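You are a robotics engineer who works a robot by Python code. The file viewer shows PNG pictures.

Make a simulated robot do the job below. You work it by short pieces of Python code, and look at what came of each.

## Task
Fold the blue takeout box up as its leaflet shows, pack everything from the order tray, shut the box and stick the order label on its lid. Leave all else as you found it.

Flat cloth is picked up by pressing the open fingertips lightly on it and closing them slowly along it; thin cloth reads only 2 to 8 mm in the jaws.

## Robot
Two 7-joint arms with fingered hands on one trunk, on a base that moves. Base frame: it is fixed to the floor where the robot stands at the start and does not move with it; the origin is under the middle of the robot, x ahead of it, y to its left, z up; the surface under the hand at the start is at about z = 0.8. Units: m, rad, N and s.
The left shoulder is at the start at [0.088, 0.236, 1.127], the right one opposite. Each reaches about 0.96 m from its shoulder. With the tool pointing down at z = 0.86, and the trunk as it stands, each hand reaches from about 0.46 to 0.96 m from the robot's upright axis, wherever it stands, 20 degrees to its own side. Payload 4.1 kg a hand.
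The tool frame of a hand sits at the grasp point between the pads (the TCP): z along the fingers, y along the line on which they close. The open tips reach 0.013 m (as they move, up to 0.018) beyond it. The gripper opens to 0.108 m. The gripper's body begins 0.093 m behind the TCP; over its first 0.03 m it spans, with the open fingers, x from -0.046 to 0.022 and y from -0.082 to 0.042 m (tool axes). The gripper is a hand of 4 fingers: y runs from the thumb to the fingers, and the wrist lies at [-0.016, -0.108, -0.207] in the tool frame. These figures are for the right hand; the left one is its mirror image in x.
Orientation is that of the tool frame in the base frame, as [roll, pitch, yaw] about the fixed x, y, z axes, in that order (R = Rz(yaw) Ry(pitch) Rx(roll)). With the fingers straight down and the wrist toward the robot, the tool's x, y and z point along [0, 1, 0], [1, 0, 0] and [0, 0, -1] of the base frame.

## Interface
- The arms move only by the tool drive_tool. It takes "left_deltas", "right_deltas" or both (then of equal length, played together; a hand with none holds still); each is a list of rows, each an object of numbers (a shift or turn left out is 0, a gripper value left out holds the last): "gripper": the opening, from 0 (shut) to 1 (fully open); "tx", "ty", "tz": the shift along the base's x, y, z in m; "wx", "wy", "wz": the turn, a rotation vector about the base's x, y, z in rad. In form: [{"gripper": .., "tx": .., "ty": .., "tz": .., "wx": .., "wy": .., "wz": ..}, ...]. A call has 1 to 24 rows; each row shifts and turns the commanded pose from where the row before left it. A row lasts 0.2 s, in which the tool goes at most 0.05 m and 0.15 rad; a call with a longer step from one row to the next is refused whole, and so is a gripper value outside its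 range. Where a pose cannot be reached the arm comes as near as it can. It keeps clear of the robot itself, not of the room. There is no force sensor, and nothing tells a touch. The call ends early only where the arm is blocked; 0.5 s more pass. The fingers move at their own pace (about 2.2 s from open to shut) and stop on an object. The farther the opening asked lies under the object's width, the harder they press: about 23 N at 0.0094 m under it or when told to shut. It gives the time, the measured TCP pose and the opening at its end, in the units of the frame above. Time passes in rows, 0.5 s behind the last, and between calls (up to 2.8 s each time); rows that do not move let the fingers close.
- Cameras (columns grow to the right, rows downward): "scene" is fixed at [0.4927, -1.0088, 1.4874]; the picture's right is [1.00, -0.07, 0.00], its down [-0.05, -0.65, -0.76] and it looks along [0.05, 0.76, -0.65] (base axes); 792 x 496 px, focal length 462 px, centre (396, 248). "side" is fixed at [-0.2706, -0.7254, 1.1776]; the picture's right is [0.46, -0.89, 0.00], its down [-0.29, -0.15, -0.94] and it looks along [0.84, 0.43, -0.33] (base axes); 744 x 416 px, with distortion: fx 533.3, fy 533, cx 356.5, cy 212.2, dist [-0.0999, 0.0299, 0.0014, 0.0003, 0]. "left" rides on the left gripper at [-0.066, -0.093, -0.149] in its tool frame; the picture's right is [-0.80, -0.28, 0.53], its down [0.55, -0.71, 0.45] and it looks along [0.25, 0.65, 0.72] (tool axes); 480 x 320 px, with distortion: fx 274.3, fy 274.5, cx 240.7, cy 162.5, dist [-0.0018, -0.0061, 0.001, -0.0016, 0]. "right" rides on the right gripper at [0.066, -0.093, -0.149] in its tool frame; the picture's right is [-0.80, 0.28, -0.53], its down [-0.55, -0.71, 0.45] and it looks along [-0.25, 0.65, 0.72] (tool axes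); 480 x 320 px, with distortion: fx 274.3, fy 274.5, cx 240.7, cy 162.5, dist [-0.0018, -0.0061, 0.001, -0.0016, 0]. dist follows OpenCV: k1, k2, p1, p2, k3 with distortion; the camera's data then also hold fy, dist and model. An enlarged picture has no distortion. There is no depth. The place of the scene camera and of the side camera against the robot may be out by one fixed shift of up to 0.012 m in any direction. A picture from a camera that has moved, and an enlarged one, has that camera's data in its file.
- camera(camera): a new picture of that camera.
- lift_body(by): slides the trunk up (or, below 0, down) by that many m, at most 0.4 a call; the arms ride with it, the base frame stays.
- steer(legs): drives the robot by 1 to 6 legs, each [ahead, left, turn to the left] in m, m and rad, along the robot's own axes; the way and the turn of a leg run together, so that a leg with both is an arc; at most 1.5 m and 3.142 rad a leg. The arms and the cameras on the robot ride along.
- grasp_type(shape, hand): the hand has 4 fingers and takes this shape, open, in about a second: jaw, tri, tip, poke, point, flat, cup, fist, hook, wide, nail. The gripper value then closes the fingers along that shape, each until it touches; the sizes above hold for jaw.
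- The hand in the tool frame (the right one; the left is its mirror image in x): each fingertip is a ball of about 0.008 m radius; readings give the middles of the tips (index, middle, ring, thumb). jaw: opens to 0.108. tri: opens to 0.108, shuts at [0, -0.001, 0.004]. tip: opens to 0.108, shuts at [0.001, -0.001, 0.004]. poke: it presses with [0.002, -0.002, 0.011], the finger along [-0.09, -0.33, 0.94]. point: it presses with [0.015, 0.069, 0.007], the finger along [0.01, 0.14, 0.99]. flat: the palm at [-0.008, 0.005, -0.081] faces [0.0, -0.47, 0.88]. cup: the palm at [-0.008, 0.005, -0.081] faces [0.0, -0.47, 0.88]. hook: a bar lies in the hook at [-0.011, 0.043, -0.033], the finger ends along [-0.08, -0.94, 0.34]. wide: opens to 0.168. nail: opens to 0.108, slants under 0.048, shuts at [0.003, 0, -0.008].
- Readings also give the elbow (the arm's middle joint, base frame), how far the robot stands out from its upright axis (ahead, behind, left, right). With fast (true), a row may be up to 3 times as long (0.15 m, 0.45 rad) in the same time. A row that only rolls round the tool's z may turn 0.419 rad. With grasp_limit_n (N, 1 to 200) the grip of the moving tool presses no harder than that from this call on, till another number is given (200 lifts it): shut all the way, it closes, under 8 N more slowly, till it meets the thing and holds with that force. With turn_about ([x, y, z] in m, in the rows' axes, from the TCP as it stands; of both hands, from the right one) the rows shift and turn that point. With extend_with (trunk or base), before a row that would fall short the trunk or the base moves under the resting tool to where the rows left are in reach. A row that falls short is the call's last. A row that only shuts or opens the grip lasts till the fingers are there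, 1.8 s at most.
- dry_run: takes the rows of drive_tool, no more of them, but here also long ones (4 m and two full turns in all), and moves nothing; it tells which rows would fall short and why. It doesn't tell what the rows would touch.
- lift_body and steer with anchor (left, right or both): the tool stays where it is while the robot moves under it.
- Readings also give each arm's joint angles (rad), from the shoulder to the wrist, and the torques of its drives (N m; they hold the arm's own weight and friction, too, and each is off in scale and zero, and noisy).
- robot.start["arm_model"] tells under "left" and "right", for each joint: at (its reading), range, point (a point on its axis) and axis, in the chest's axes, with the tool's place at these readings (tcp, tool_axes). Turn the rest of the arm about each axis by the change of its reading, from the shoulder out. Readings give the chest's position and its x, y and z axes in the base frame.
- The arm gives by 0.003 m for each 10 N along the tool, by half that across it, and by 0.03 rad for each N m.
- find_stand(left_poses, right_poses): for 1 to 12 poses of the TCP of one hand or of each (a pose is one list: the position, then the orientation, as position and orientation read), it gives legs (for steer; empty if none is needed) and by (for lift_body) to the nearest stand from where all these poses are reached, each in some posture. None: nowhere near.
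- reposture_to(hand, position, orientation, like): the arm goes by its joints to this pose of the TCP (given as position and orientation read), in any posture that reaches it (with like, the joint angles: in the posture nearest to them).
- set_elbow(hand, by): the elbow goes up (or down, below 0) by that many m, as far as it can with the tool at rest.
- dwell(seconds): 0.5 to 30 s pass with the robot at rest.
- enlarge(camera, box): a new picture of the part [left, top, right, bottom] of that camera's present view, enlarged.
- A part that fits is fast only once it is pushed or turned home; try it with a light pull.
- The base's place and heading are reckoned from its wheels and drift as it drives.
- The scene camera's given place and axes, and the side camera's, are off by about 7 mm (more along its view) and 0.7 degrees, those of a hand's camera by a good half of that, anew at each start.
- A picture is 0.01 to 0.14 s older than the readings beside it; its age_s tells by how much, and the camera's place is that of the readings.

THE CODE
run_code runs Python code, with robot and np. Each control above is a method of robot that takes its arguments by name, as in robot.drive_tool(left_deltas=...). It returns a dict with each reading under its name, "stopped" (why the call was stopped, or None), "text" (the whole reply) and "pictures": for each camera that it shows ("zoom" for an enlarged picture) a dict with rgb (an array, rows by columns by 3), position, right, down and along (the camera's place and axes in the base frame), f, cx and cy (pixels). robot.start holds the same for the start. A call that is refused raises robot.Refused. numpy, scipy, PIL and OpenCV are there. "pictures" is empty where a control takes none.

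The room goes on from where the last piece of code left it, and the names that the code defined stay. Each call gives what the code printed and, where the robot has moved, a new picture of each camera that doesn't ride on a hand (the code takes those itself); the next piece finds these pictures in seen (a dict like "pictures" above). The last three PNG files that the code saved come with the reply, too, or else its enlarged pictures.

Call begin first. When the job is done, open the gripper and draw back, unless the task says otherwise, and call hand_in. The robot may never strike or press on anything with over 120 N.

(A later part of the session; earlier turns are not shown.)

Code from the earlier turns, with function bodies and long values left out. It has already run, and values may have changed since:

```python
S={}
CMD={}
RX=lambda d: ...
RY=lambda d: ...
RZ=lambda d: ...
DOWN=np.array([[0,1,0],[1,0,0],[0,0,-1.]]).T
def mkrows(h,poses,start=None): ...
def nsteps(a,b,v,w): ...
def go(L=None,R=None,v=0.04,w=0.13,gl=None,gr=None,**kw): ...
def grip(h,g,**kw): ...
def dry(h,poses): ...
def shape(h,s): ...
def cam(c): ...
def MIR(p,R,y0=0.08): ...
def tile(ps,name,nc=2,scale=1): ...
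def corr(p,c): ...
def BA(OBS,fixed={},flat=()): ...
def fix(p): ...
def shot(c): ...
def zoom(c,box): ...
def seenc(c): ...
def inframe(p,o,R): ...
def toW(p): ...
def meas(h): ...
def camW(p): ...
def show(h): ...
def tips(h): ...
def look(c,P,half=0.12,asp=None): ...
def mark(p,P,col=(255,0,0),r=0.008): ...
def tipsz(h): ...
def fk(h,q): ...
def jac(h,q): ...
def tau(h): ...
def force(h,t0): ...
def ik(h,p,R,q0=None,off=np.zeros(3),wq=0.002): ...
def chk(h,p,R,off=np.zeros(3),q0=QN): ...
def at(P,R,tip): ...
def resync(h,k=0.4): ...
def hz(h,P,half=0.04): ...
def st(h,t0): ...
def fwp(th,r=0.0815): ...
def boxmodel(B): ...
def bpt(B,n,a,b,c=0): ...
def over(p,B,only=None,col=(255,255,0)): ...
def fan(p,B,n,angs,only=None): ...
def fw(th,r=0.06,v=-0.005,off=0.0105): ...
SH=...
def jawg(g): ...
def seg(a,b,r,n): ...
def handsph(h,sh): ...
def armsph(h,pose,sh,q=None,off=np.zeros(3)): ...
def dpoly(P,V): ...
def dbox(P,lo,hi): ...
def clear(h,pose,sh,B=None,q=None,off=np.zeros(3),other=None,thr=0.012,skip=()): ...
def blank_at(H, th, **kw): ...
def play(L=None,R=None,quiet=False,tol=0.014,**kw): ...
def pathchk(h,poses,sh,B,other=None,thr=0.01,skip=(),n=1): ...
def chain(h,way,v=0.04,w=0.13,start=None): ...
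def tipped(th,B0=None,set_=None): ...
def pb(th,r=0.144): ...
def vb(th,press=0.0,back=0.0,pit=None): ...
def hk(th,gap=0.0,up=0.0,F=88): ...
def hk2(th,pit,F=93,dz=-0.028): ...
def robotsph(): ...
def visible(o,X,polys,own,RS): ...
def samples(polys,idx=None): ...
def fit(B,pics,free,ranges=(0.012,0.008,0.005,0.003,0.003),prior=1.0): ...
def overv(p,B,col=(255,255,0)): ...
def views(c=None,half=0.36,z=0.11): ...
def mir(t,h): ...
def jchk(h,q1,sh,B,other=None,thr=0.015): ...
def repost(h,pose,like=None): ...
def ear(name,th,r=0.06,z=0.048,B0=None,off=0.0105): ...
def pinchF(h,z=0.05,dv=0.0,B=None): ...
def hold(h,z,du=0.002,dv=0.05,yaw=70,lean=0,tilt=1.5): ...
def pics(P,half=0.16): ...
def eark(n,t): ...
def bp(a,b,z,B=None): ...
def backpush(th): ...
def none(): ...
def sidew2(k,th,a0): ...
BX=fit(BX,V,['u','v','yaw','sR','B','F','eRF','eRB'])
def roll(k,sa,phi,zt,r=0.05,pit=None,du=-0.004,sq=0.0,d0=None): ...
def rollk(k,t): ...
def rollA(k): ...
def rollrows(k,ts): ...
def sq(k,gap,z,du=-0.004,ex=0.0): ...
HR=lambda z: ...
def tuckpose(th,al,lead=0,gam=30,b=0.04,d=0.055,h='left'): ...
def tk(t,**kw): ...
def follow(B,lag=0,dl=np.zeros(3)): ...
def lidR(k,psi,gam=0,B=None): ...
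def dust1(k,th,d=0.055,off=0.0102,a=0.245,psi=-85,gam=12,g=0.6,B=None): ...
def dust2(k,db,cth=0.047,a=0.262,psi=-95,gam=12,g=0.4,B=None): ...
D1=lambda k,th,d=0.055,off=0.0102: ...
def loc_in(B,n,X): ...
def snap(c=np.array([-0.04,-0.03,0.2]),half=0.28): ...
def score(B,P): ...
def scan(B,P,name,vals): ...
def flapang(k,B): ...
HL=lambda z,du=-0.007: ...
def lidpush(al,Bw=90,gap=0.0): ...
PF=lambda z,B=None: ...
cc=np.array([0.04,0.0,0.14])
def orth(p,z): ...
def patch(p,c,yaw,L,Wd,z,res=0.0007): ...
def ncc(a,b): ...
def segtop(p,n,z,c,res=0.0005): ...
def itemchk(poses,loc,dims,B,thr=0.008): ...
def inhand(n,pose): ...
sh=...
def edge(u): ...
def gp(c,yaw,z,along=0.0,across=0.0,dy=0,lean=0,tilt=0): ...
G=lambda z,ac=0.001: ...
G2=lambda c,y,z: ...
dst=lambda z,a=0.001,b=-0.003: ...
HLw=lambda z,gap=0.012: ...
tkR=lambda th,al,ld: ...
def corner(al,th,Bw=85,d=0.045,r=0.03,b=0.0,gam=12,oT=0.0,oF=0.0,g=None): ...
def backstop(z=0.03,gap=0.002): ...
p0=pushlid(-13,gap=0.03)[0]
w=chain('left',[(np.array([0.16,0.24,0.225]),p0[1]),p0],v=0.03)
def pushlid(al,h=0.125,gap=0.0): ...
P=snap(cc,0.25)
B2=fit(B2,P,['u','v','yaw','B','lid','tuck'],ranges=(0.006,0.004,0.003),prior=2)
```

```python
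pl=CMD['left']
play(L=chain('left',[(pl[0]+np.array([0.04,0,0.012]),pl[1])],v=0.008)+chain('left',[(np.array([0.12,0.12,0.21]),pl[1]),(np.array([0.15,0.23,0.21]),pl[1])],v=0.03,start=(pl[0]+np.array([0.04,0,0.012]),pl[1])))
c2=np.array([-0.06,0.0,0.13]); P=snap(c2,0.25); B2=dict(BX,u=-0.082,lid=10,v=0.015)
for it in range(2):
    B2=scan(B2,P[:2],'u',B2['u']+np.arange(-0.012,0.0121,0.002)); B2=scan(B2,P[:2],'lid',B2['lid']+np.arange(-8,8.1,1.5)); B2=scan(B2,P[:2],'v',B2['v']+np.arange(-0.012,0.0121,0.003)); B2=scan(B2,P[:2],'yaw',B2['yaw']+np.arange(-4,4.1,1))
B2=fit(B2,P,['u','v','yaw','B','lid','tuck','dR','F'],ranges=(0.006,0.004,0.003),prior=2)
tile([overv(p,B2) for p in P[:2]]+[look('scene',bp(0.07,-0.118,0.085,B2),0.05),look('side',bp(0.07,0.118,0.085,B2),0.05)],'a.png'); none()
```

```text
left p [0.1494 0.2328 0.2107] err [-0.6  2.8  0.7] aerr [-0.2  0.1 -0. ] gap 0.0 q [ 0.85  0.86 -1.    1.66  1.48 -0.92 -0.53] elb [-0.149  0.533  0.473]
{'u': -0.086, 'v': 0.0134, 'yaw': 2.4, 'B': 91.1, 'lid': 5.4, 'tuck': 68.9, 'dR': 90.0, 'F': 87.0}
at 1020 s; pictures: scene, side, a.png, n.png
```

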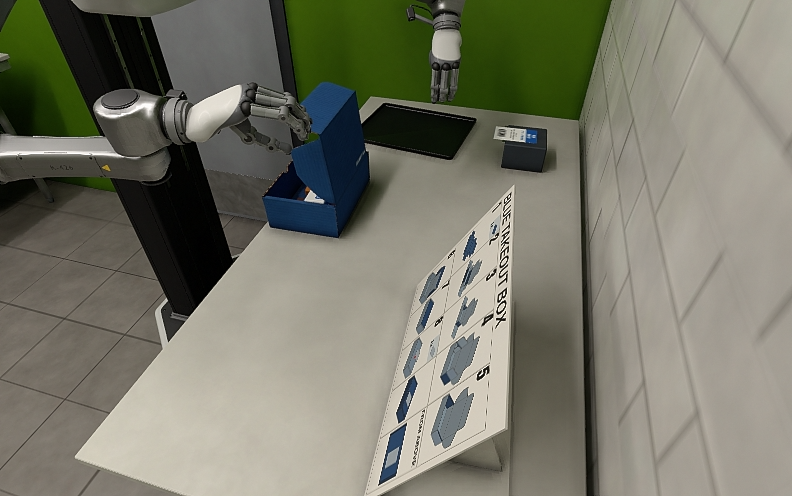

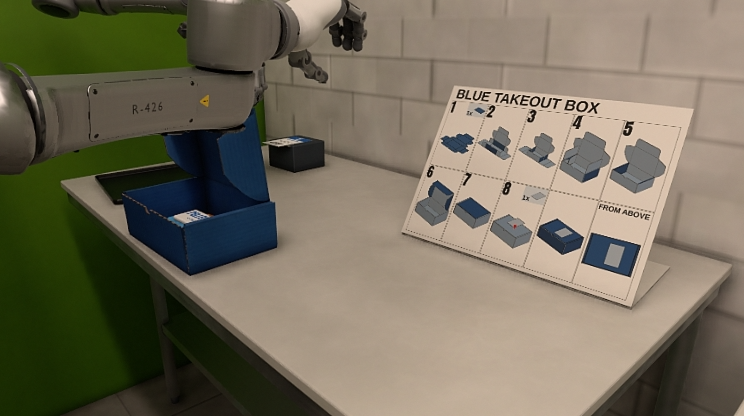

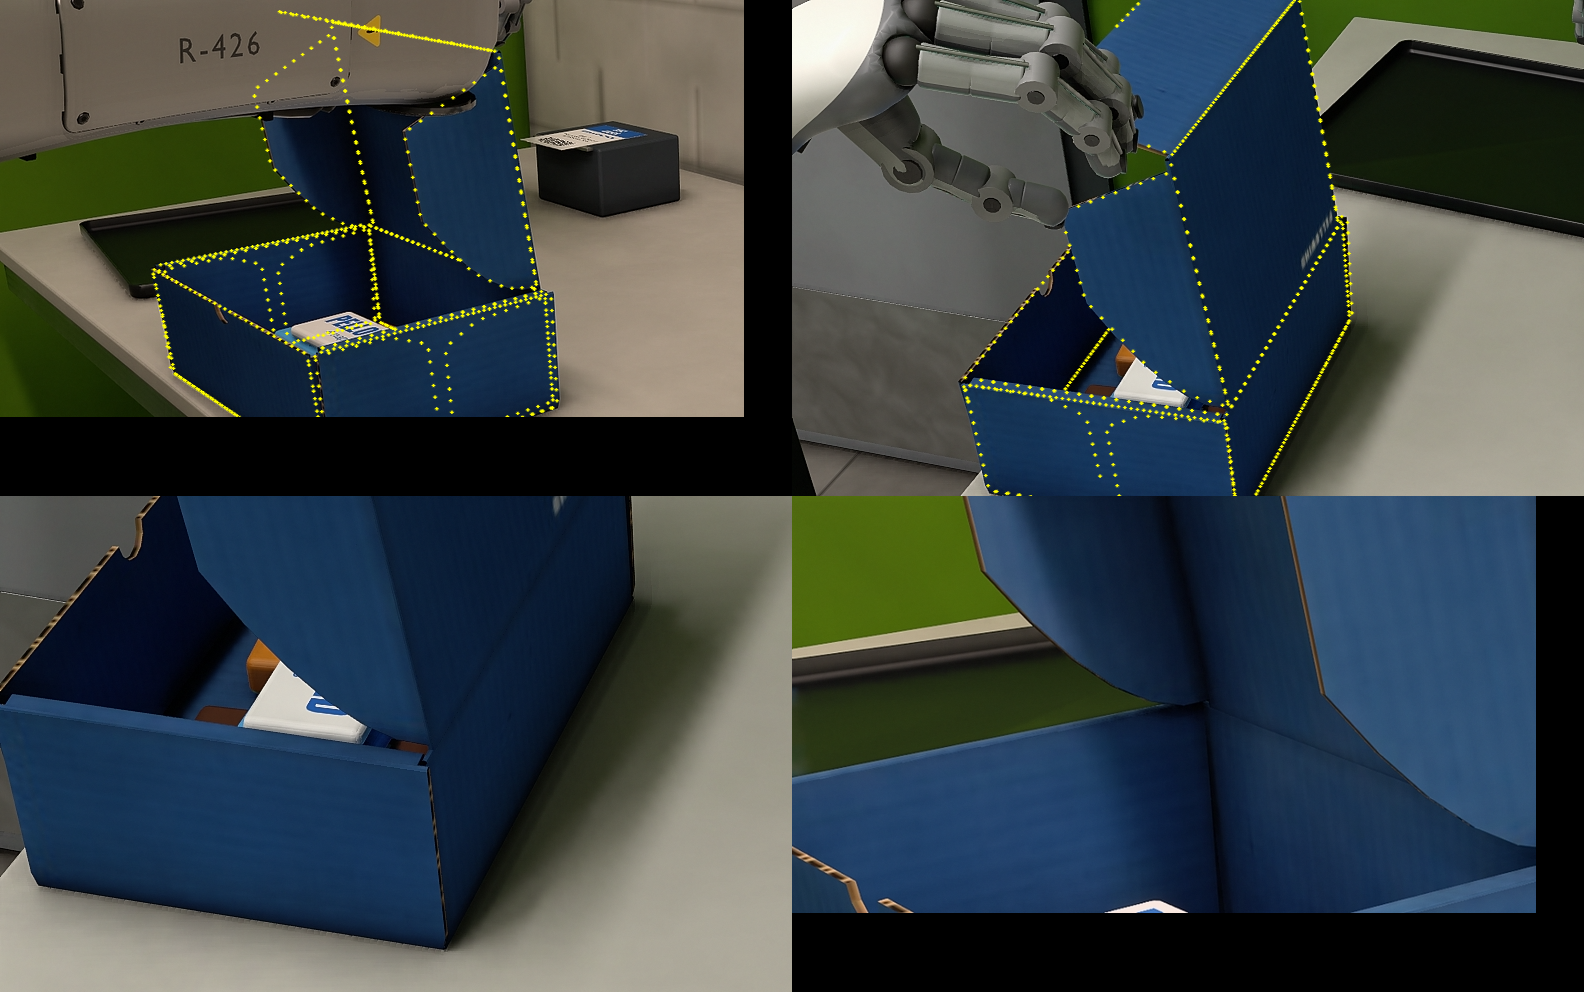

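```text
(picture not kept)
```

```python
BX.update(u=-0.086,v=0.0134,yaw=2.4,B=90,lid=6.5,tuck=70,F=87)
PFr=lambda z,up=0:(lambda p:(p[0]+np.array([0,0,up]),RZ(4)@p[1]))(pinchF('right',z,-0.035))
w=chain('right',[(np.array([-0.06,-0.26,0.16]),RZ(15)@RY(-20)@DOWN),(np.array([-0.15,-0.2,0.118]),RZ(15)@DOWN),PFr(0.05,0.058)],v=0.03)
pathchk('right',w,sh,BX,thr=0.012); r=dry('right',w)
```

```text
14 e 0.000 m 0.22 [-0.01  0.75 -1.21  2.29 -0.37 -1.33  1.23] ['f2-dR 10']
16 e 0.000 m 0.28 [ 0.01  0.56 -1.27  2.23 -0.44 -1.47  1.23] []
every row is in reach
right fingertips at the last pose, as now bent (base frame): [[0.33, -0.05, 0.906], [0.326, -0.066, 0.906], [0.322, -0.084, 0.911], [0.27, -0.045, 0.908]]
at 1020 s; pictures: scene, side
```

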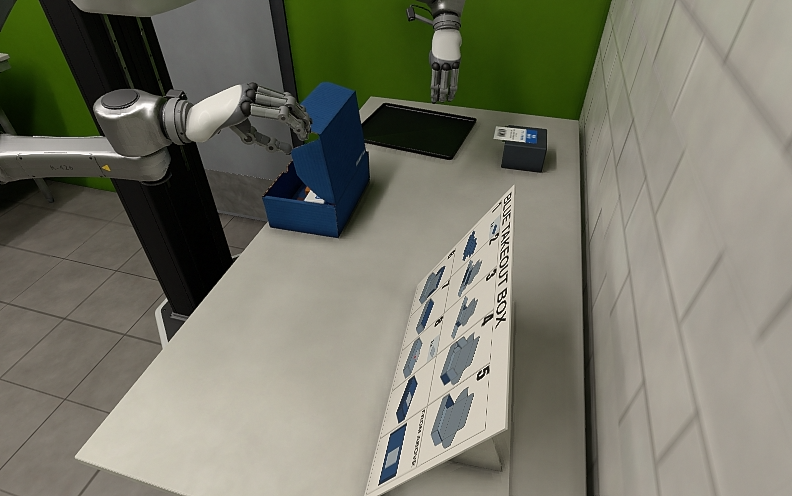

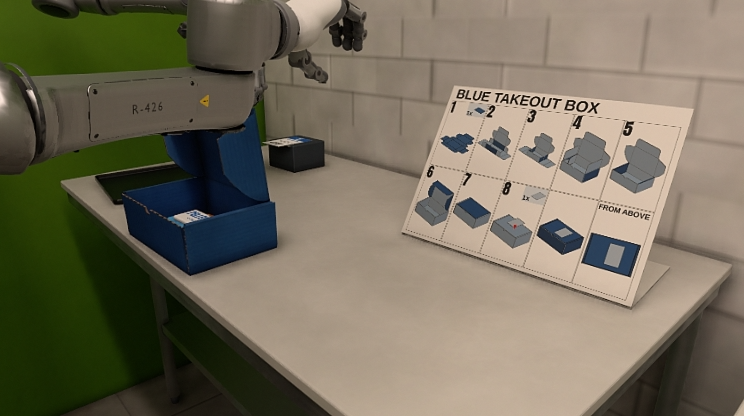

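```python
w[0]=w[0]+(0.3,); play(R=w[:11]); play(R=w[11:])
play(R=chain('right',[PFr(0.052)],v=0.012))
tile(snap(np.array([-0.1,0,0.1]),0.22),'a.png'); none()
```

```text
right p [-0.15   -0.1992  0.1167] err [ 0.   0.8 -1.3] aerr [-0.  -0.2  0.6] gap 0.032 q [-0.04  1.15 -1.13  2.3  -0.29 -0.92  1.31] elb [-0.414 -0.52   0.431]
right p [-0.167  -0.0252  0.1127] err [ 2.1 -0.1  0.3] aerr [ 0.  -0.1  0.5] gap 0.032 q [ 0.05  0.59 -1.31  2.24 -0.43 -1.48  1.28] elb [-0.39  -0.366  0.279]
right p [-0.1689 -0.0271  0.0576] err [ 0.2 -2.   1.2] aerr [ 0.  -0.1  0.5] gap 0.032 q [ 0.02  0.59 -1.32  2.07 -0.47 -1.33  1.35] elb [-0.402 -0.369  0.282]
at 1027 s; pictures: scene, side, a.png, n.png
```

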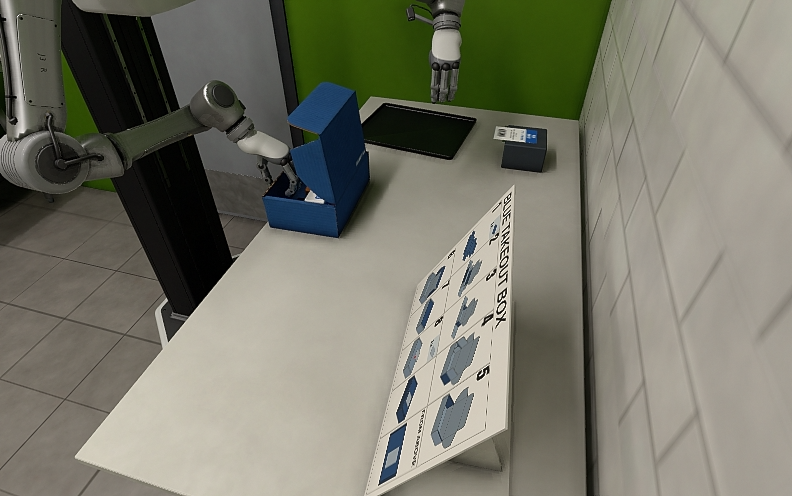

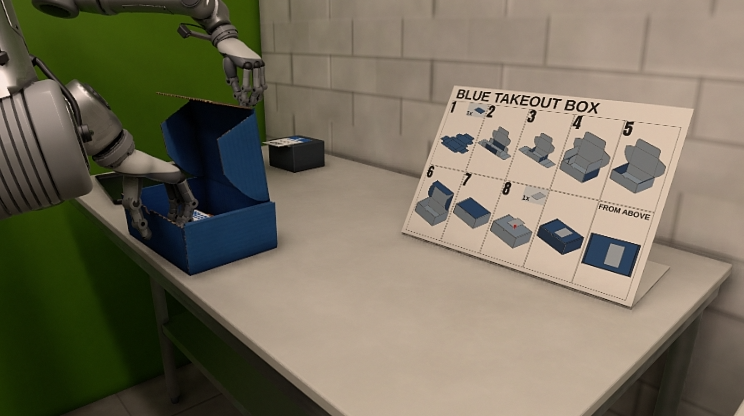

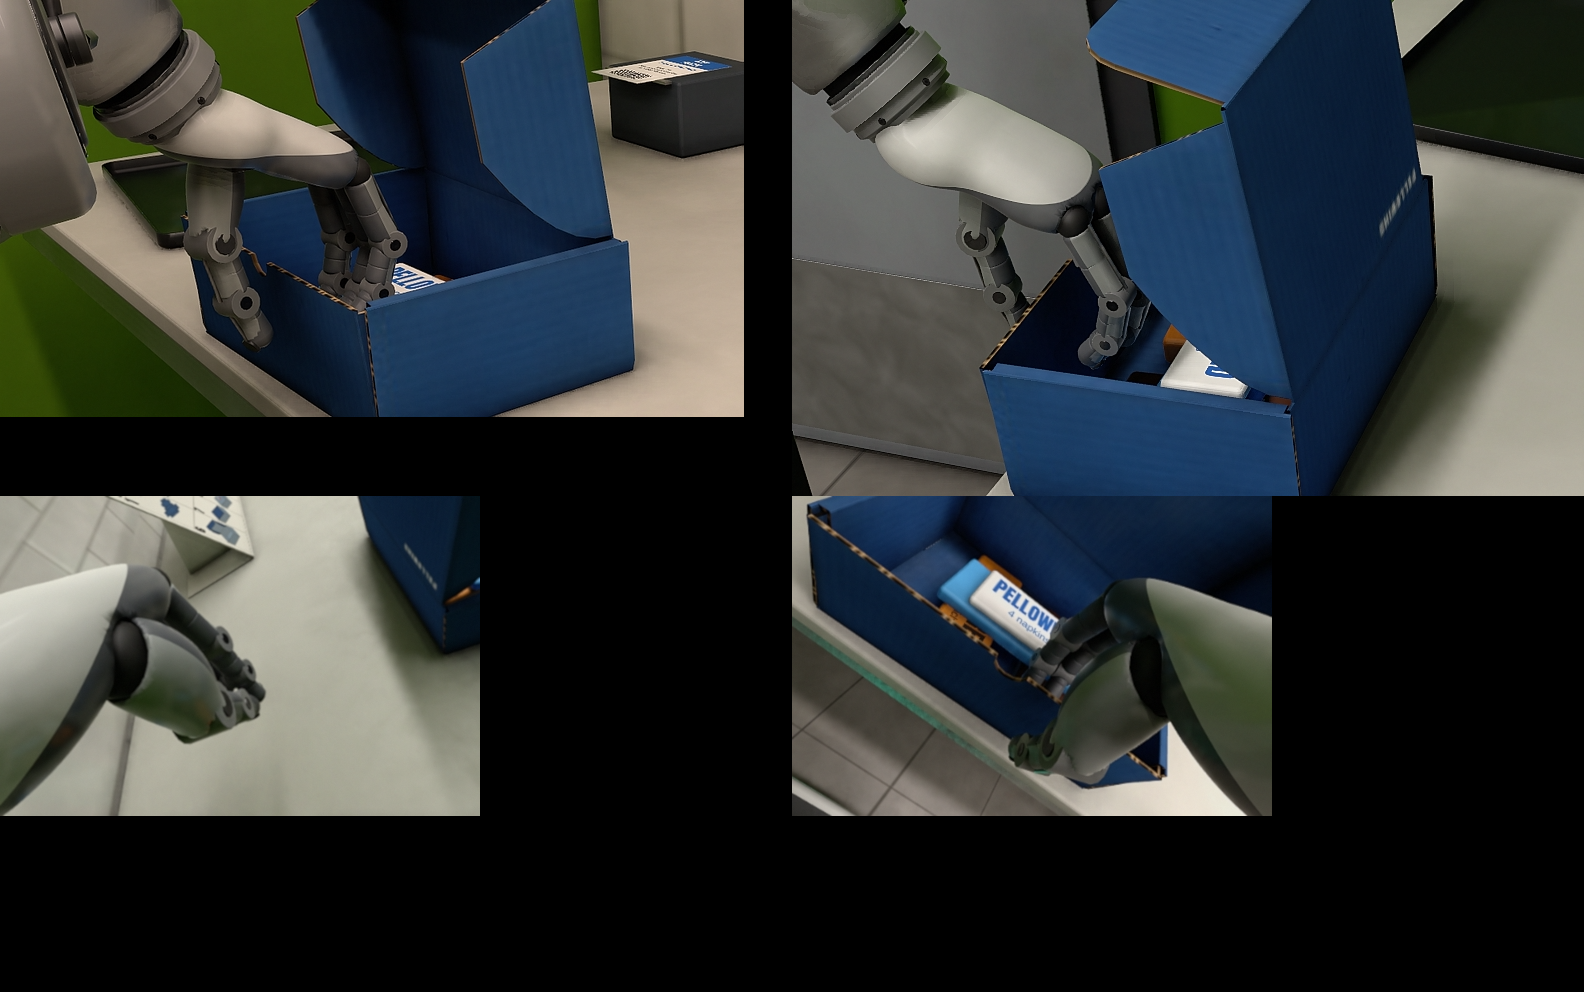

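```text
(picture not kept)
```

```python
import inspect
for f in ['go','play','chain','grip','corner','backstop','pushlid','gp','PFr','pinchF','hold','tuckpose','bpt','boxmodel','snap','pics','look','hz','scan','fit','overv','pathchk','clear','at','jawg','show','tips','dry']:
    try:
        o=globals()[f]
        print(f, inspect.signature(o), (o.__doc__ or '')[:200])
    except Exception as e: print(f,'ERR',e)
print(BX)
show()
```

```text
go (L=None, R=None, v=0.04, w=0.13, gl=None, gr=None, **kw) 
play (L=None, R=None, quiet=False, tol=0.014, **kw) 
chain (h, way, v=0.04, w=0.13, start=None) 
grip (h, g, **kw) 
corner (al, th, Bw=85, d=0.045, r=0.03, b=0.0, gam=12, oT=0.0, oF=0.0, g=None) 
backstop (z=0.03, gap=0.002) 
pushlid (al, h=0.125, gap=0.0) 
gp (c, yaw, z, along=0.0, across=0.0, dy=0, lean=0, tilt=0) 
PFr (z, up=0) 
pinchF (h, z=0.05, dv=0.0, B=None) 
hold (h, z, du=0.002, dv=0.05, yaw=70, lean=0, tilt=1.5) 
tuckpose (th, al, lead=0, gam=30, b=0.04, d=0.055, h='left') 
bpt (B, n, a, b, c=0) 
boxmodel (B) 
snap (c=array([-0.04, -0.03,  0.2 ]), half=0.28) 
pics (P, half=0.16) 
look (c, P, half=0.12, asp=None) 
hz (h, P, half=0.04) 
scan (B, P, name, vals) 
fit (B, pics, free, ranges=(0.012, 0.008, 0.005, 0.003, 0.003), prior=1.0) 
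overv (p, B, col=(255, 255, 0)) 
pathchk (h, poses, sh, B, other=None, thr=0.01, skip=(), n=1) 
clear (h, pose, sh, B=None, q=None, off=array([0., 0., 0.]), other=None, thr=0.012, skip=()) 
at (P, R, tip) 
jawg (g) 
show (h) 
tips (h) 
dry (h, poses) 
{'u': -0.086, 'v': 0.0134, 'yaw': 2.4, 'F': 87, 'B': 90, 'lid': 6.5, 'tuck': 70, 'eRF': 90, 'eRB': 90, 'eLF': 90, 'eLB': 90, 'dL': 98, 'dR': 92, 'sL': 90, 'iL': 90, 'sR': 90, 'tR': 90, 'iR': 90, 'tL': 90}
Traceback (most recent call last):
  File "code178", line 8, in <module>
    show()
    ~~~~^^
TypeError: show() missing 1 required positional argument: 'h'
at 1027 s; pictures: none, as the robot has not moved
```

```python
show('left');show('right')
snap()
```

```text
left p [0.1497 0.2322 0.2097] err [-0.3  2.2 -0.3] aerr [-0.1  0.1  0.1] gap 0.0 q [ 0.85  0.86 -1.    1.66  1.48 -0.92 -0.53] elb [-0.149  0.533  0.473]
right p [-0.1689 -0.0271  0.0576] err [ 0.2 -2.   1.2] aerr [ 0.  -0.1  0.5] gap 0.032 q [ 0.02  0.59 -1.32  2.07 -0.47 -1.33  1.35] elb [-0.402 -0.369  0.282]
at 1027 s; pictures: 1126_zoom.png, 1127_zoom.png
```

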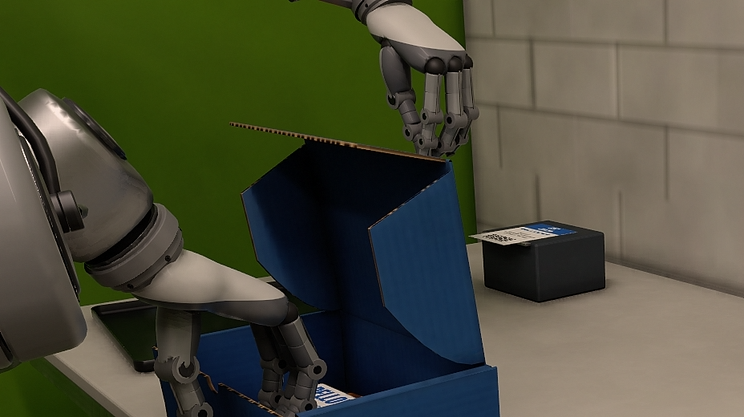

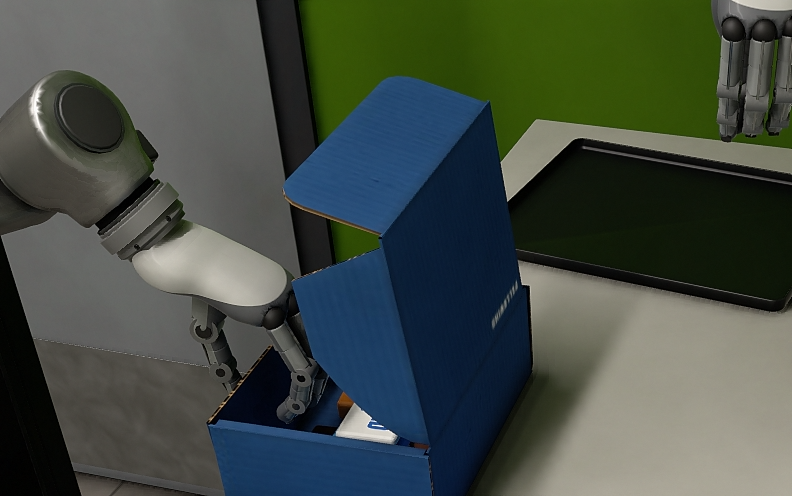

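```python
p0,R0=CMD['right']
way=chain('right',[(p0+np.array([0.095,0.0,0.0]),R0)],v=0.01)
pathchk('right',way,sh,None,thr=0.005)
grip('right',0,grasp_limit_n=10)
play(R=way)
P=snap()
tile(P[2:],'a.png',2)
```

```text
9 e 0.000 m 0.56 [ 0.19  0.55 -1.22  1.95 -0.26 -1.27  1.31] []
right p [-0.1679 -0.0259  0.0588] err [ 1.3 -0.8  2.4] aerr [-0.2  0.   0.7] gap 0.0001 q [ 0.03  0.59 -1.32  2.07 -0.47 -1.32  1.35] elb [-0.398 -0.366  0.281]
right p [-0.0751 -0.0266  0.0567] err [-0.9 -1.5  0.3] aerr [-0.1  0.1  0.6] gap 0.0001 q [ 0.19  0.56 -1.22  1.97 -0.26 -1.27  1.3 ] elb [-0.334 -0.358  0.285]
at 1032 s; pictures: scene, side, a.png
```

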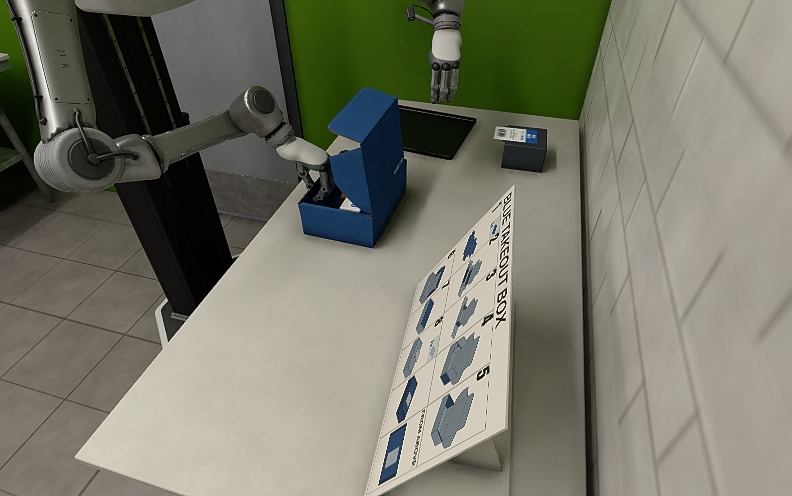

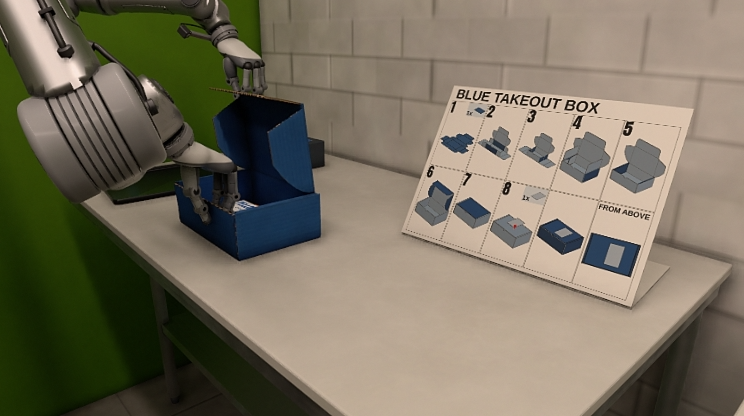

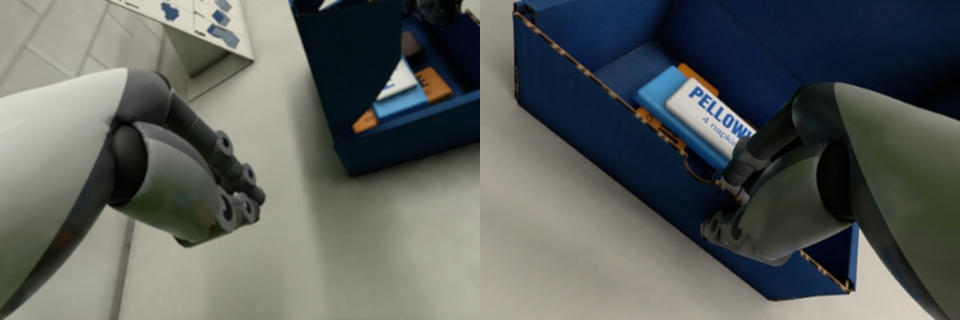

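```python
BX['u']=0.008
p0,R0=CMD['right']
way=chain('right',[(p0+np.array([-0.008,0.0,0.045]),R0),(p0+np.array([-0.05,0.0,0.075]),R0),(p0+np.array([-0.10,-0.02,0.09]),R0)],v=0.02)
pathchk('right',way,sh,BX,thr=0.005)
grip('right',0.3)
play(R=way)
P=pics(np.array([0.01,0.01,0.12]),0.22)
print(type(P),len(P))
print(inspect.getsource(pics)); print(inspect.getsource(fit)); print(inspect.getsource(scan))
```

```text
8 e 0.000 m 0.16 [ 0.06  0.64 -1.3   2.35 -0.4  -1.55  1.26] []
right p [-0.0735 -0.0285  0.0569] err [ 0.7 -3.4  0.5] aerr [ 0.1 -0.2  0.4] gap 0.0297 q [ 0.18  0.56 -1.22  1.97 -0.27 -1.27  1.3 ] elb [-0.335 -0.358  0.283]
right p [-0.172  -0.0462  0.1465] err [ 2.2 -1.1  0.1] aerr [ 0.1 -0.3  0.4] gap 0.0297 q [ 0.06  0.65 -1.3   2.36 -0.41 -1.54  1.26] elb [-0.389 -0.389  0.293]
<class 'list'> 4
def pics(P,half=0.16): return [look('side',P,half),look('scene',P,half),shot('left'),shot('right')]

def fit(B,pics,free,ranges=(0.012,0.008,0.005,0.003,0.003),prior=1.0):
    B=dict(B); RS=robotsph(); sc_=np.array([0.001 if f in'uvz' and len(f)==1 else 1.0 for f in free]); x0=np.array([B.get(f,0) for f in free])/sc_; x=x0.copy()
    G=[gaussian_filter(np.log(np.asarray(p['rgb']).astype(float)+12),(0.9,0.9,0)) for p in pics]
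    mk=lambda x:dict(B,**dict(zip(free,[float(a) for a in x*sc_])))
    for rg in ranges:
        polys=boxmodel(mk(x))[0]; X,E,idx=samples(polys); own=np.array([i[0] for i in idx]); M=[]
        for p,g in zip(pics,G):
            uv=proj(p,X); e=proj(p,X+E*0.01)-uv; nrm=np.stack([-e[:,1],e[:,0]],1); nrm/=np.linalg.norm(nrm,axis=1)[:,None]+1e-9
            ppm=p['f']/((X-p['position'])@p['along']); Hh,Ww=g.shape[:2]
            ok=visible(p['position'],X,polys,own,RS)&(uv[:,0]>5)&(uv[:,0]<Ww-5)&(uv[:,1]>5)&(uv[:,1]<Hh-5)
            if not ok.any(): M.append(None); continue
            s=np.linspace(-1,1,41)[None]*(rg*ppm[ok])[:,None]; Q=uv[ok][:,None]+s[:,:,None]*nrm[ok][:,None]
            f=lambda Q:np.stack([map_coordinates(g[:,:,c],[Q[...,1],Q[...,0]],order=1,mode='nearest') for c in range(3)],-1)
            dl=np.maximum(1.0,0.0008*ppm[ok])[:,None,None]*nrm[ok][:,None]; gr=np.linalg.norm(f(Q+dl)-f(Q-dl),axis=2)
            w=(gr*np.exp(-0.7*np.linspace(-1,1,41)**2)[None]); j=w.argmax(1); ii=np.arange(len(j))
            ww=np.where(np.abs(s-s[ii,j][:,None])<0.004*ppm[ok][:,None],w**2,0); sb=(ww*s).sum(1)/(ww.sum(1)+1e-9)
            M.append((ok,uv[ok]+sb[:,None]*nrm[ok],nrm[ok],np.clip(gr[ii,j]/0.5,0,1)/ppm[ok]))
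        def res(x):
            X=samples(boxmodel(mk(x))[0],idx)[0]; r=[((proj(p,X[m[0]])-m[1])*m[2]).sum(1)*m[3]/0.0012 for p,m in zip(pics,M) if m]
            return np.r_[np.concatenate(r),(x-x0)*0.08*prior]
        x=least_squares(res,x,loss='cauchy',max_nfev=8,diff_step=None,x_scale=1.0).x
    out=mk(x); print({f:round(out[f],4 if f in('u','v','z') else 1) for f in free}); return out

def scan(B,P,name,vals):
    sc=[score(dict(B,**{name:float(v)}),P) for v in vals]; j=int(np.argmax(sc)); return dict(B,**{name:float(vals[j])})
at 1036 s; pictures: scene, side, 1139_zoom.png, 1140_zoom.png
```

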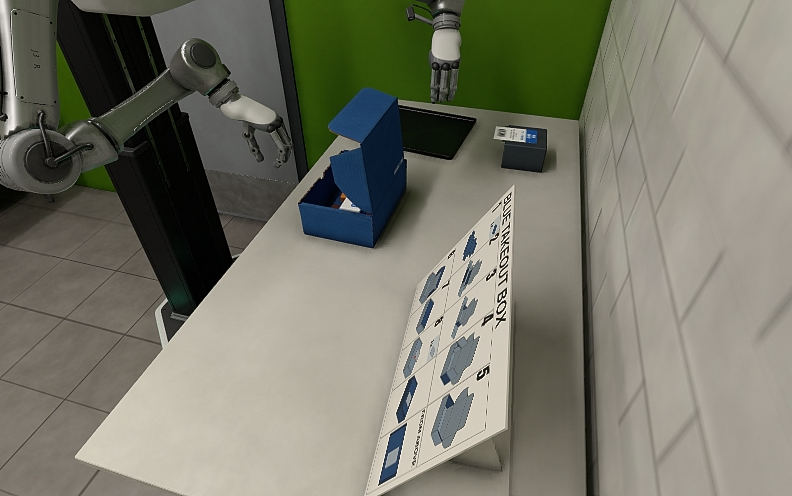

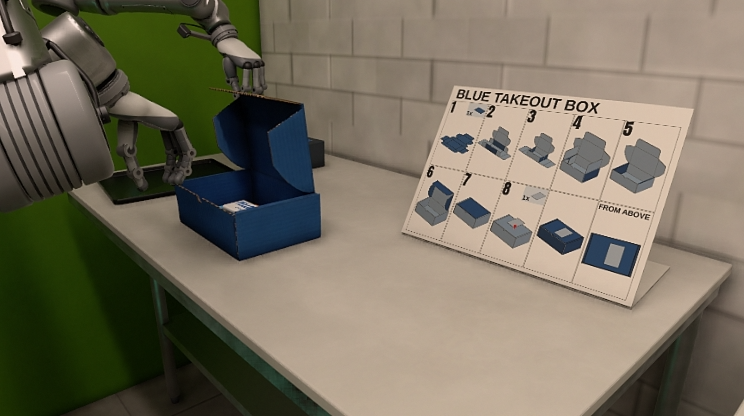

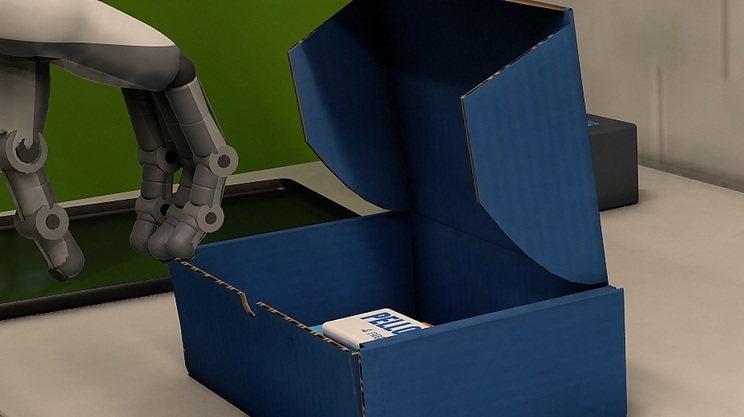

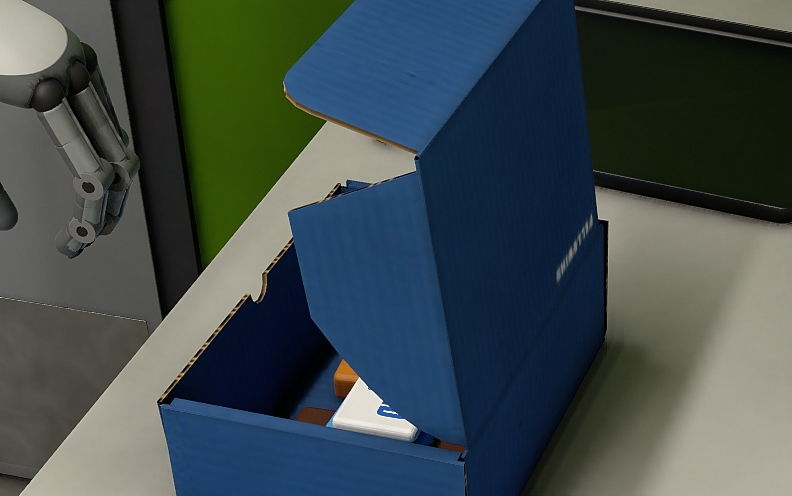

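```python
P=pics(np.array([0.01,0.01,0.14]),0.30)
B=scan(BX,P,'u',np.arange(-0.01,0.025,0.002)); print(B['u'])
B=fit(B,P,['u','v','yaw','F','B','lid','tuck','dL','dR'])
tile([overv(p,B) for p in P],'a.png',2)
```

```text
0.016
{'u': 0.0107, 'v': 0.0055, 'yaw': -1.6, 'F': 87.1, 'B': 90.4, 'lid': 6.5, 'tuck': 68.7, 'dL': 116.9, 'dR': 153.3}
at 1036 s; pictures: a.png
```

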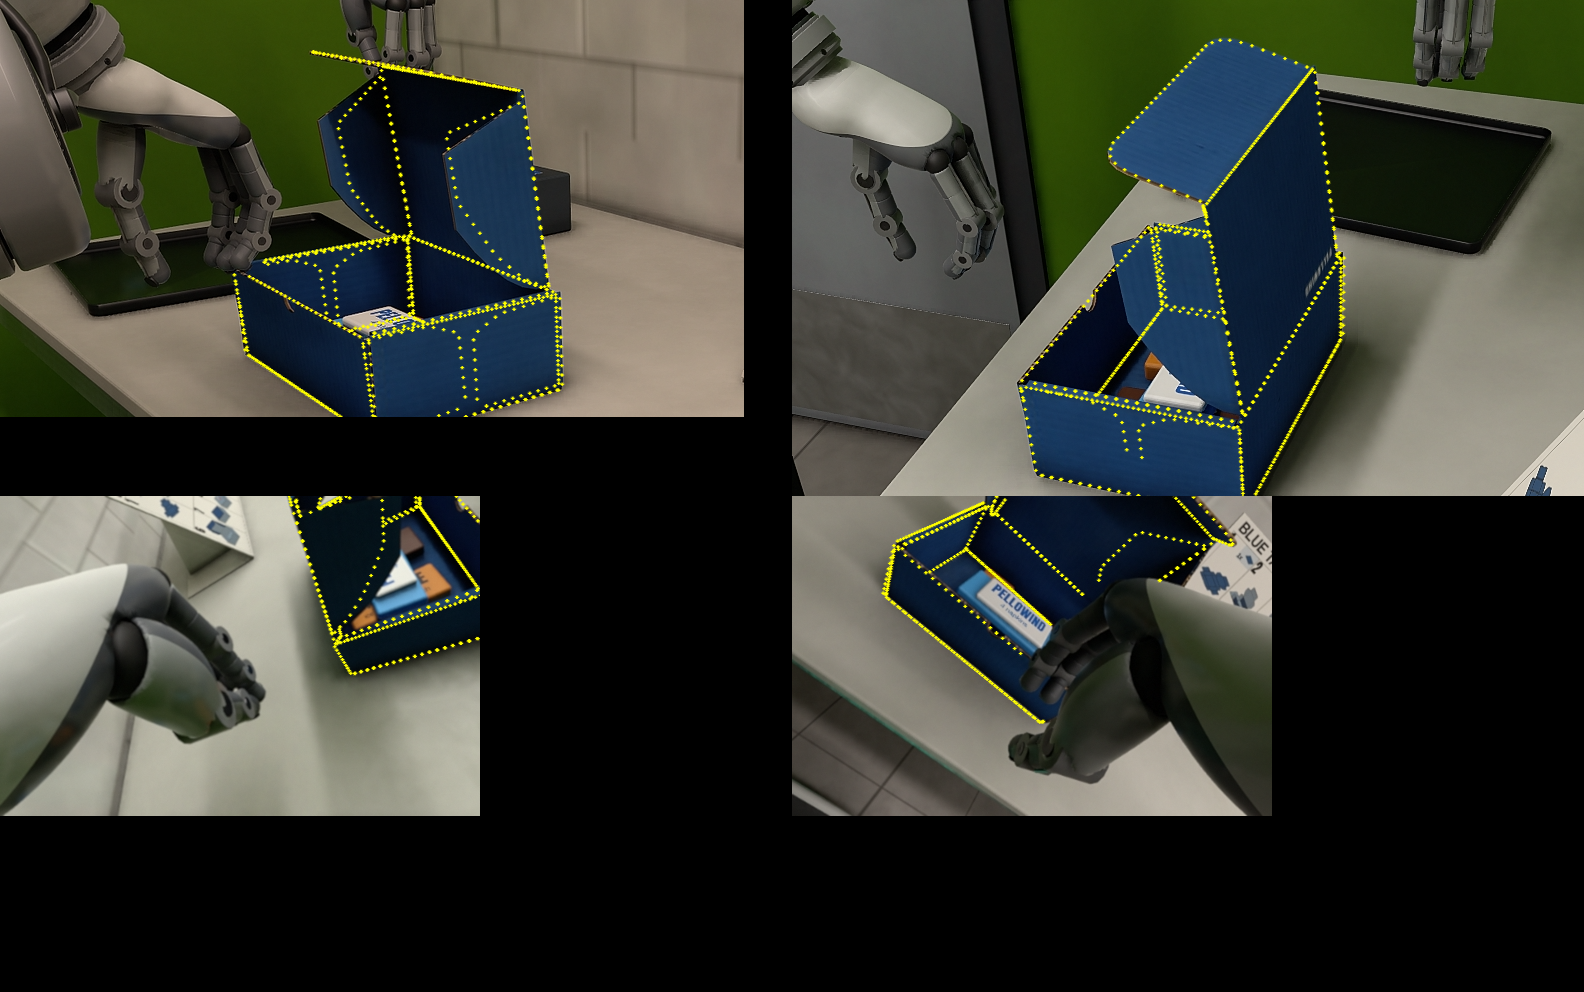

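```python
BX.update(u=0.0107,v=0.0055,yaw=-1.6,F=87,B=90,lid=6.5,tuck=69)
for k in [(46,72),(50,76),(56,80),(62,97),(70,96),(80,90)]:
    ps,B,pit=corner(*k); print(k,ps[0].round(4),round(ps[2],3),round(pit,1))
print(tips('right'))
```

```text
(46, 72) [-0.0141  0.0113  0.2002] 0.526 -6.0
(50, 76) [-0.0216  0.0115  0.1903] 0.516 0.4
(56, 80) [-0.0315  0.0118  0.1753] 0.507 8.8
(62, 97) [-0.0365  0.012   0.1556] 0.457 25.4
(70, 96) [-0.0454  0.0122  0.1358] 0.46 32.8
(80, 90) [-0.054   0.0125  0.1106] 0.479 39.0
[[-0.1497 -0.0352  0.1423]
 [-0.1474 -0.0528  0.1431]
 [-0.1451 -0.071   0.1461]
 [-0.1968 -0.0512  0.1433]]
at 1036 s; pictures: none, as the robot has not moved
```

```python
def thumbtip(g): return np.array([-0.007,-0.061,0.002])*g+np.array([0.001,-0.009,0.003])*(1-g)
def press(al,th,g=0.58,pit=-2,d=0.045,o=0.0,Bw=None):
    Bw=Bw if Bw is not None else float(np.interp(al,[6.5,25],[90,85]))
    B=dict(BX,lid=al,tuck=th,B=Bw)
    R=RZ(BX['yaw'])@RY(-pit)@RX(12)@DOWN
    return at(bpt(B,'tuck',0.331+d,0.003,-0.0098-o),R,thumbtip(g)),B
SH['j58']=SH.get('j58')
print(SH.keys())
```

```text
dict_keys(['jaw', 'jaw0', 'flat', 'poke', 'point', 'hook', 'jawh', 'j58'])
at 1036 s; pictures: none, as the robot has not moved
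```

```python
del SH['j58']
als=np.linspace(6.5,46,14); PB=[press(a,69+(a-6.5)/10) for a in als]
p0,R0=CMD['right']
pre=press(6.5,69,o=0.02)[0]
app=chain('right',[(np.array([-0.17,-0.04,0.27]),R0),(pre[0]+np.array([-0.03,0,0.02]),pre[1]),pre],v=0.03)
print(pre[0])
pathchk('right',app,jawg(0.58),BX,thr=0.008)
print('--')
pathchk('right',[pre]+[p[0] for p in PB],jawg(0.58),[BX]+[p[1] for p in PB],thr=0.004)
print(dry('right',app))
```

```text
[0.0794 0.0096 0.2893]
1 e 0.000 m 0.03 [ 0.1   0.61 -1.29  2.49 -0.37 -1.71  1.2 ] []
2 e 0.000 m 0.02 [-0.33  0.11 -0.87  2.49 -0.51 -1.61  0.45] []
3 e 0.005 m 0.02 [-0.57 -0.38 -0.73  2.49 -0.63 -1.49 -0.12] []
4 e 0.015 m 0.02 [-0.49 -0.38 -0.78  2.49 -0.72 -1.59 -0.08] []
5 e 0.005 m 0.02 [-0.35 -0.38 -0.69  2.49 -0.63 -1.68 -0.05] []
6 e 0.000 m 0.02 [-0.24 -0.38 -0.61  2.47 -0.57 -1.74 -0.  ] []
7 e 0.000 m 0.02 [-0.13 -0.38 -0.54  2.41 -0.53 -1.78  0.05] []
8 e 0.000 m 0.02 [-0.03 -0.38 -0.48  2.36 -0.48 -1.8   0.1 ] []
9 e 0.000 m 0.02 [ 0.06 -0.38 -0.41  2.3  -0.44 -1.81  0.14] []
10 e 0.000 m 0.02 [ 0.15 -0.38 -0.35  2.23 -0.41 -1.81  0.19] []
11 e 0.000 m 0.02 [ 0.23 -0.38 -0.29  2.17 -0.37 -1.81  0.23] []
12 e 0.000 m 0.03 [ 0.3  -0.38 -0.23  2.09 -0.34 -1.79  0.27] []
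13 e 0.000 m 0.04 [ 0.32 -0.36 -0.21  2.04 -0.31 -1.75  0.28] []
14 e 0.000 m 0.05 [ 0.34 -0.35 -0.19  1.99 -0.29 -1.71  0.28] []
--
1 e 0.000 m 0.40 [ 0.54  0.46 -0.83  2.11  0.26 -1.61  1.24] ['th-tuck -1']
2 e 0.000 m 0.39 [ 0.53  0.46 -0.84  2.12  0.25 -1.61  1.25] ['th-tuck -1']
3 e 0.000 m 0.38 [ 0.52  0.46 -0.84  2.13  0.24 -1.61  1.25] ['th-tuck -1']
4 e 0.000 m 0.37 [ 0.51  0.46 -0.85  2.14  0.22 -1.61  1.25] ['th-tuck -1']
5 e 0.000 m 0.36 [ 0.49  0.46 -0.86  2.15  0.21 -1.61  1.26] ['th-tuck -1']
6 e 0.000 m 0.35 [ 0.48  0.46 -0.87  2.16  0.2  -1.61  1.26] ['th-tuck -1']
7 e 0.000 m 0.35 [ 0.47  0.46 -0.88  2.17  0.18 -1.61  1.27] ['th-tuck -1']
8 e 0.000 m 0.34 [ 0.45  0.47 -0.89  2.18  0.16 -1.61  1.27] ['th-tuck -1']
9 e 0.000 m 0.33 [ 0.43  0.47 -0.91  2.18  0.14 -1.6   1.28] ['th-tuck -1']
10 e 0.000 m 0.32 [ 0.41  0.47 -0.92  2.19  0.12 -1.59  1.28] ['th-tuck -1']
11 e 0.000 m 0.32 [ 0.39  0.47 -0.94  2.19  0.09 -1.58  1.29] ['th-tuck -1']
12 e 0.000 m 0.32 [ 0.37  0.47 -0.95  2.2   0.07 -1.57  1.29] ['th-tuck -1']
13 e 0.000 m 0.32 [ 0.35  0.47 -0.97  2.19  0.05 -1.56  1.3 ] ['th-tuck -1']
14 e 0.000 m 0.32 [ 0.33  0.47 -0.98  2.19  0.03 -1.54  1.31] ['th-tuck -1']
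right hand would fall short: row 4, 5 (row 4: the arm would meet the robot's body; short by 0.02 m and 0.0 rad; another posture of the arm reaches the last pose; with extend_with the robot looks for a place from which the rows are in reach)
right fingertips at the last pose, as now bent (base frame): [[0.569, -0.11, 1.084], [0.563, -0.127, 1.081], [0.556, -0.143, 1.08], [0.521, -0.101, 1.085]]
{'stopped': None, 'text': "right hand would fall short: row 4, 5 (row 4: the arm would meet the robot's body; short by 0.02 m and 0.0 rad; another posture of the arm reaches the last pose; with extend_with the robot looks for a place from which the rows are in reach)\nright fingertips at the last pose, as now bent (base frame): [[0.569, -0.11, 1.084], [0.563, -0.127, 1.081], [0.556, -0.143, 1.08], [0.521, -0.101, 1.085]]", 'right hand would fall short': "row 4, 5 (row 4: the arm would meet the robot's body; short by 0.02 m and 0.0 rad; another posture of the arm reaches the last pose; with extend_with the robot looks for a place from which the rows are in reach)", 'right fingertips at the last pose, as now bent (base frame)': [[0.569, -0.11, 1.084], [0.563, -0.127, 1.081], [0.556, -0.143, 1.08], [0.521, -0.101, 1.085]], 'pictures': {}}
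at 1036 s; pictures: scene, side
```

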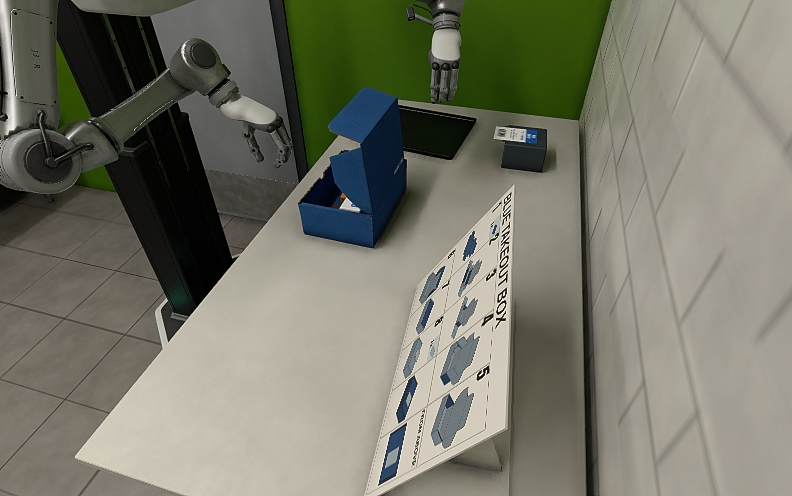

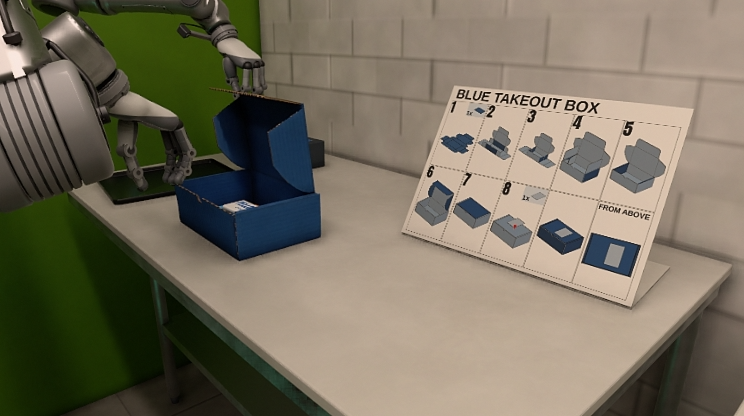

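```python
app=chain('right',[(np.array([-0.085,-0.03,0.16]),R0),(np.array([-0.06,-0.015,0.22]),pre[1]),(np.array([-0.055,0.0,0.29]),pre[1]),(pre[0]+np.array([-0.03,0,0.01]),pre[1]),pre],v=0.03)
pathchk('right',app,jawg(0.3),BX,thr=0.010)
r=robot.dry_run(right_deltas=mkrows('right',app)); print(r['text'][:300])
```

```text
6 e 0.000 m 0.15 [ 0.25  0.54 -1.    2.37 -0.02 -1.62  1.31] ['f0-tuck 6', 'f1-tuck 5', 'f2-tuck 7']
7 e 0.000 m 0.11 [ 0.29  0.52 -0.99  2.41  0.02 -1.7   1.31] ['f0-tuck 2', 'f1-tuck -2', 'f2-tuck -1']
8 e 0.000 m 0.07 [ 0.34  0.49 -0.97  2.44  0.05 -1.78  1.31] ['f1-tuck 8', 'f2-tuck 8']
9 e 0.000 m 0.04 [ 0.38  0.47 -0.95  2.47  0.09 -1.86  1.32] []
10 e 0.000 m 0.10 [ 0.42  0.46 -0.9   2.42  0.14 -1.83  1.3 ] ['f1-tuck 9', 'f2-tuck 9']
15 e 0.000 m 0.35 [ 0.57  0.45 -0.79  2.12  0.29 -1.66  1.22] []
every row is in reach
right fingertips at the last pose, as now bent (base frame): [[0.569, -0.109, 1.084], [0.563, -0.126, 1.081], [0.556, -0.143, 1.08], [0.521, -0.1, 1.085]]
at 1036 s; pictures: scene, side
```

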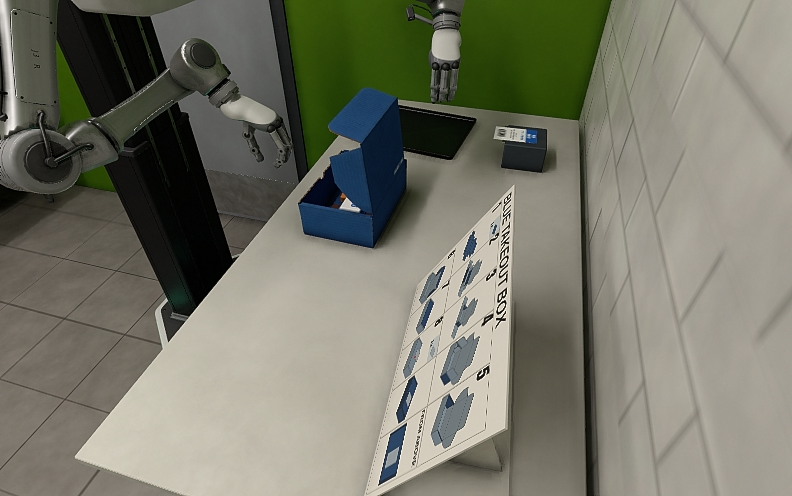

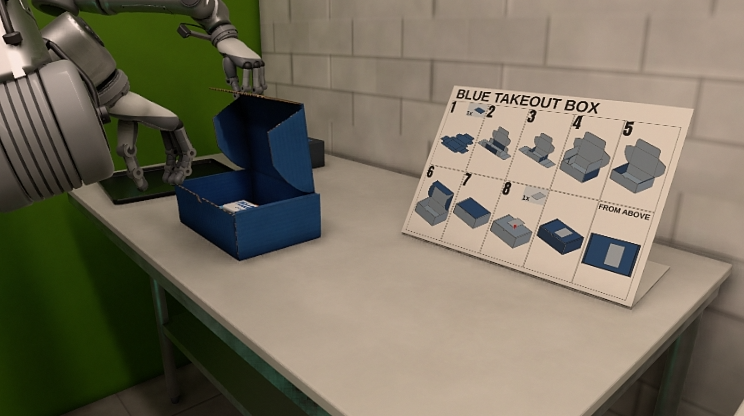

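```python
app=chain('right',[(np.array([-0.09,0.0,0.16]),R0),(np.array([-0.068,0.055,0.22]),pre[1]),(np.array([-0.06,0.06,0.30]),pre[1]),(pre[0]+np.array([-0.04,0.01,0.012]),pre[1]),pre],v=0.03)
oth=armsph('left',CMD['left'],'jaw0',np.array(S['left_joint angles']))
pathchk('right',app,'jaw0',BX,other=oth,thr=0.012)
r=robot.dry_run(right_deltas=mkrows('right',app)); print(r['text'][:200])
if 'every row' in r['text']:
    grip('right',0.02)
    play(R=app)
    grip('right',0.58)
    P=snap(np.array([0.02,0,0.2]),0.25); tile(P,'a.png',2)
```

```text
9 e 0.000 m 0.04 [ 0.42  0.26 -0.99  2.39 -0.02 -1.97  1.28] []
15 e 0.000 m 0.32 [ 0.52  0.37 -0.72  2.11  0.24 -1.69  1.13] []
every row is in reach
right fingertips at the last pose, as now bent (base frame): [[0.569, -0.109, 1.084], [0.563, -0.126, 1.081], [0.556, -0.143, 1.08], [0.521, -0.1, 1.086]]
right p [-0.1715 -0.0462  0.1479] err [ 2.6 -1.1  1.5] aerr [ 0.1 -0.2  0.4] gap 0.0057 q [ 0.06  0.65 -1.3   2.36 -0.4  -1.55  1.26] elb [-0.387 -0.386  0.295]
right p [0.0825 0.0096 0.2892] err [ 3.1 -0.  -0.1] aerr [0.  0.  0.3] gap 0.0016 q [ 0.53  0.38 -0.73  2.12  0.24 -1.69  1.13] elb [-0.195 -0.279  0.316]
right p [0.0828 0.01   0.2894] err [3.4 0.4 0.1] aerr [0.  0.  0.3] gap 0.0637 q [ 0.53  0.38 -0.73  2.12  0.24 -1.69  1.13] elb [-0.194 -0.276  0.314]
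at 1043 s; pictures: scene, side, a.png
```

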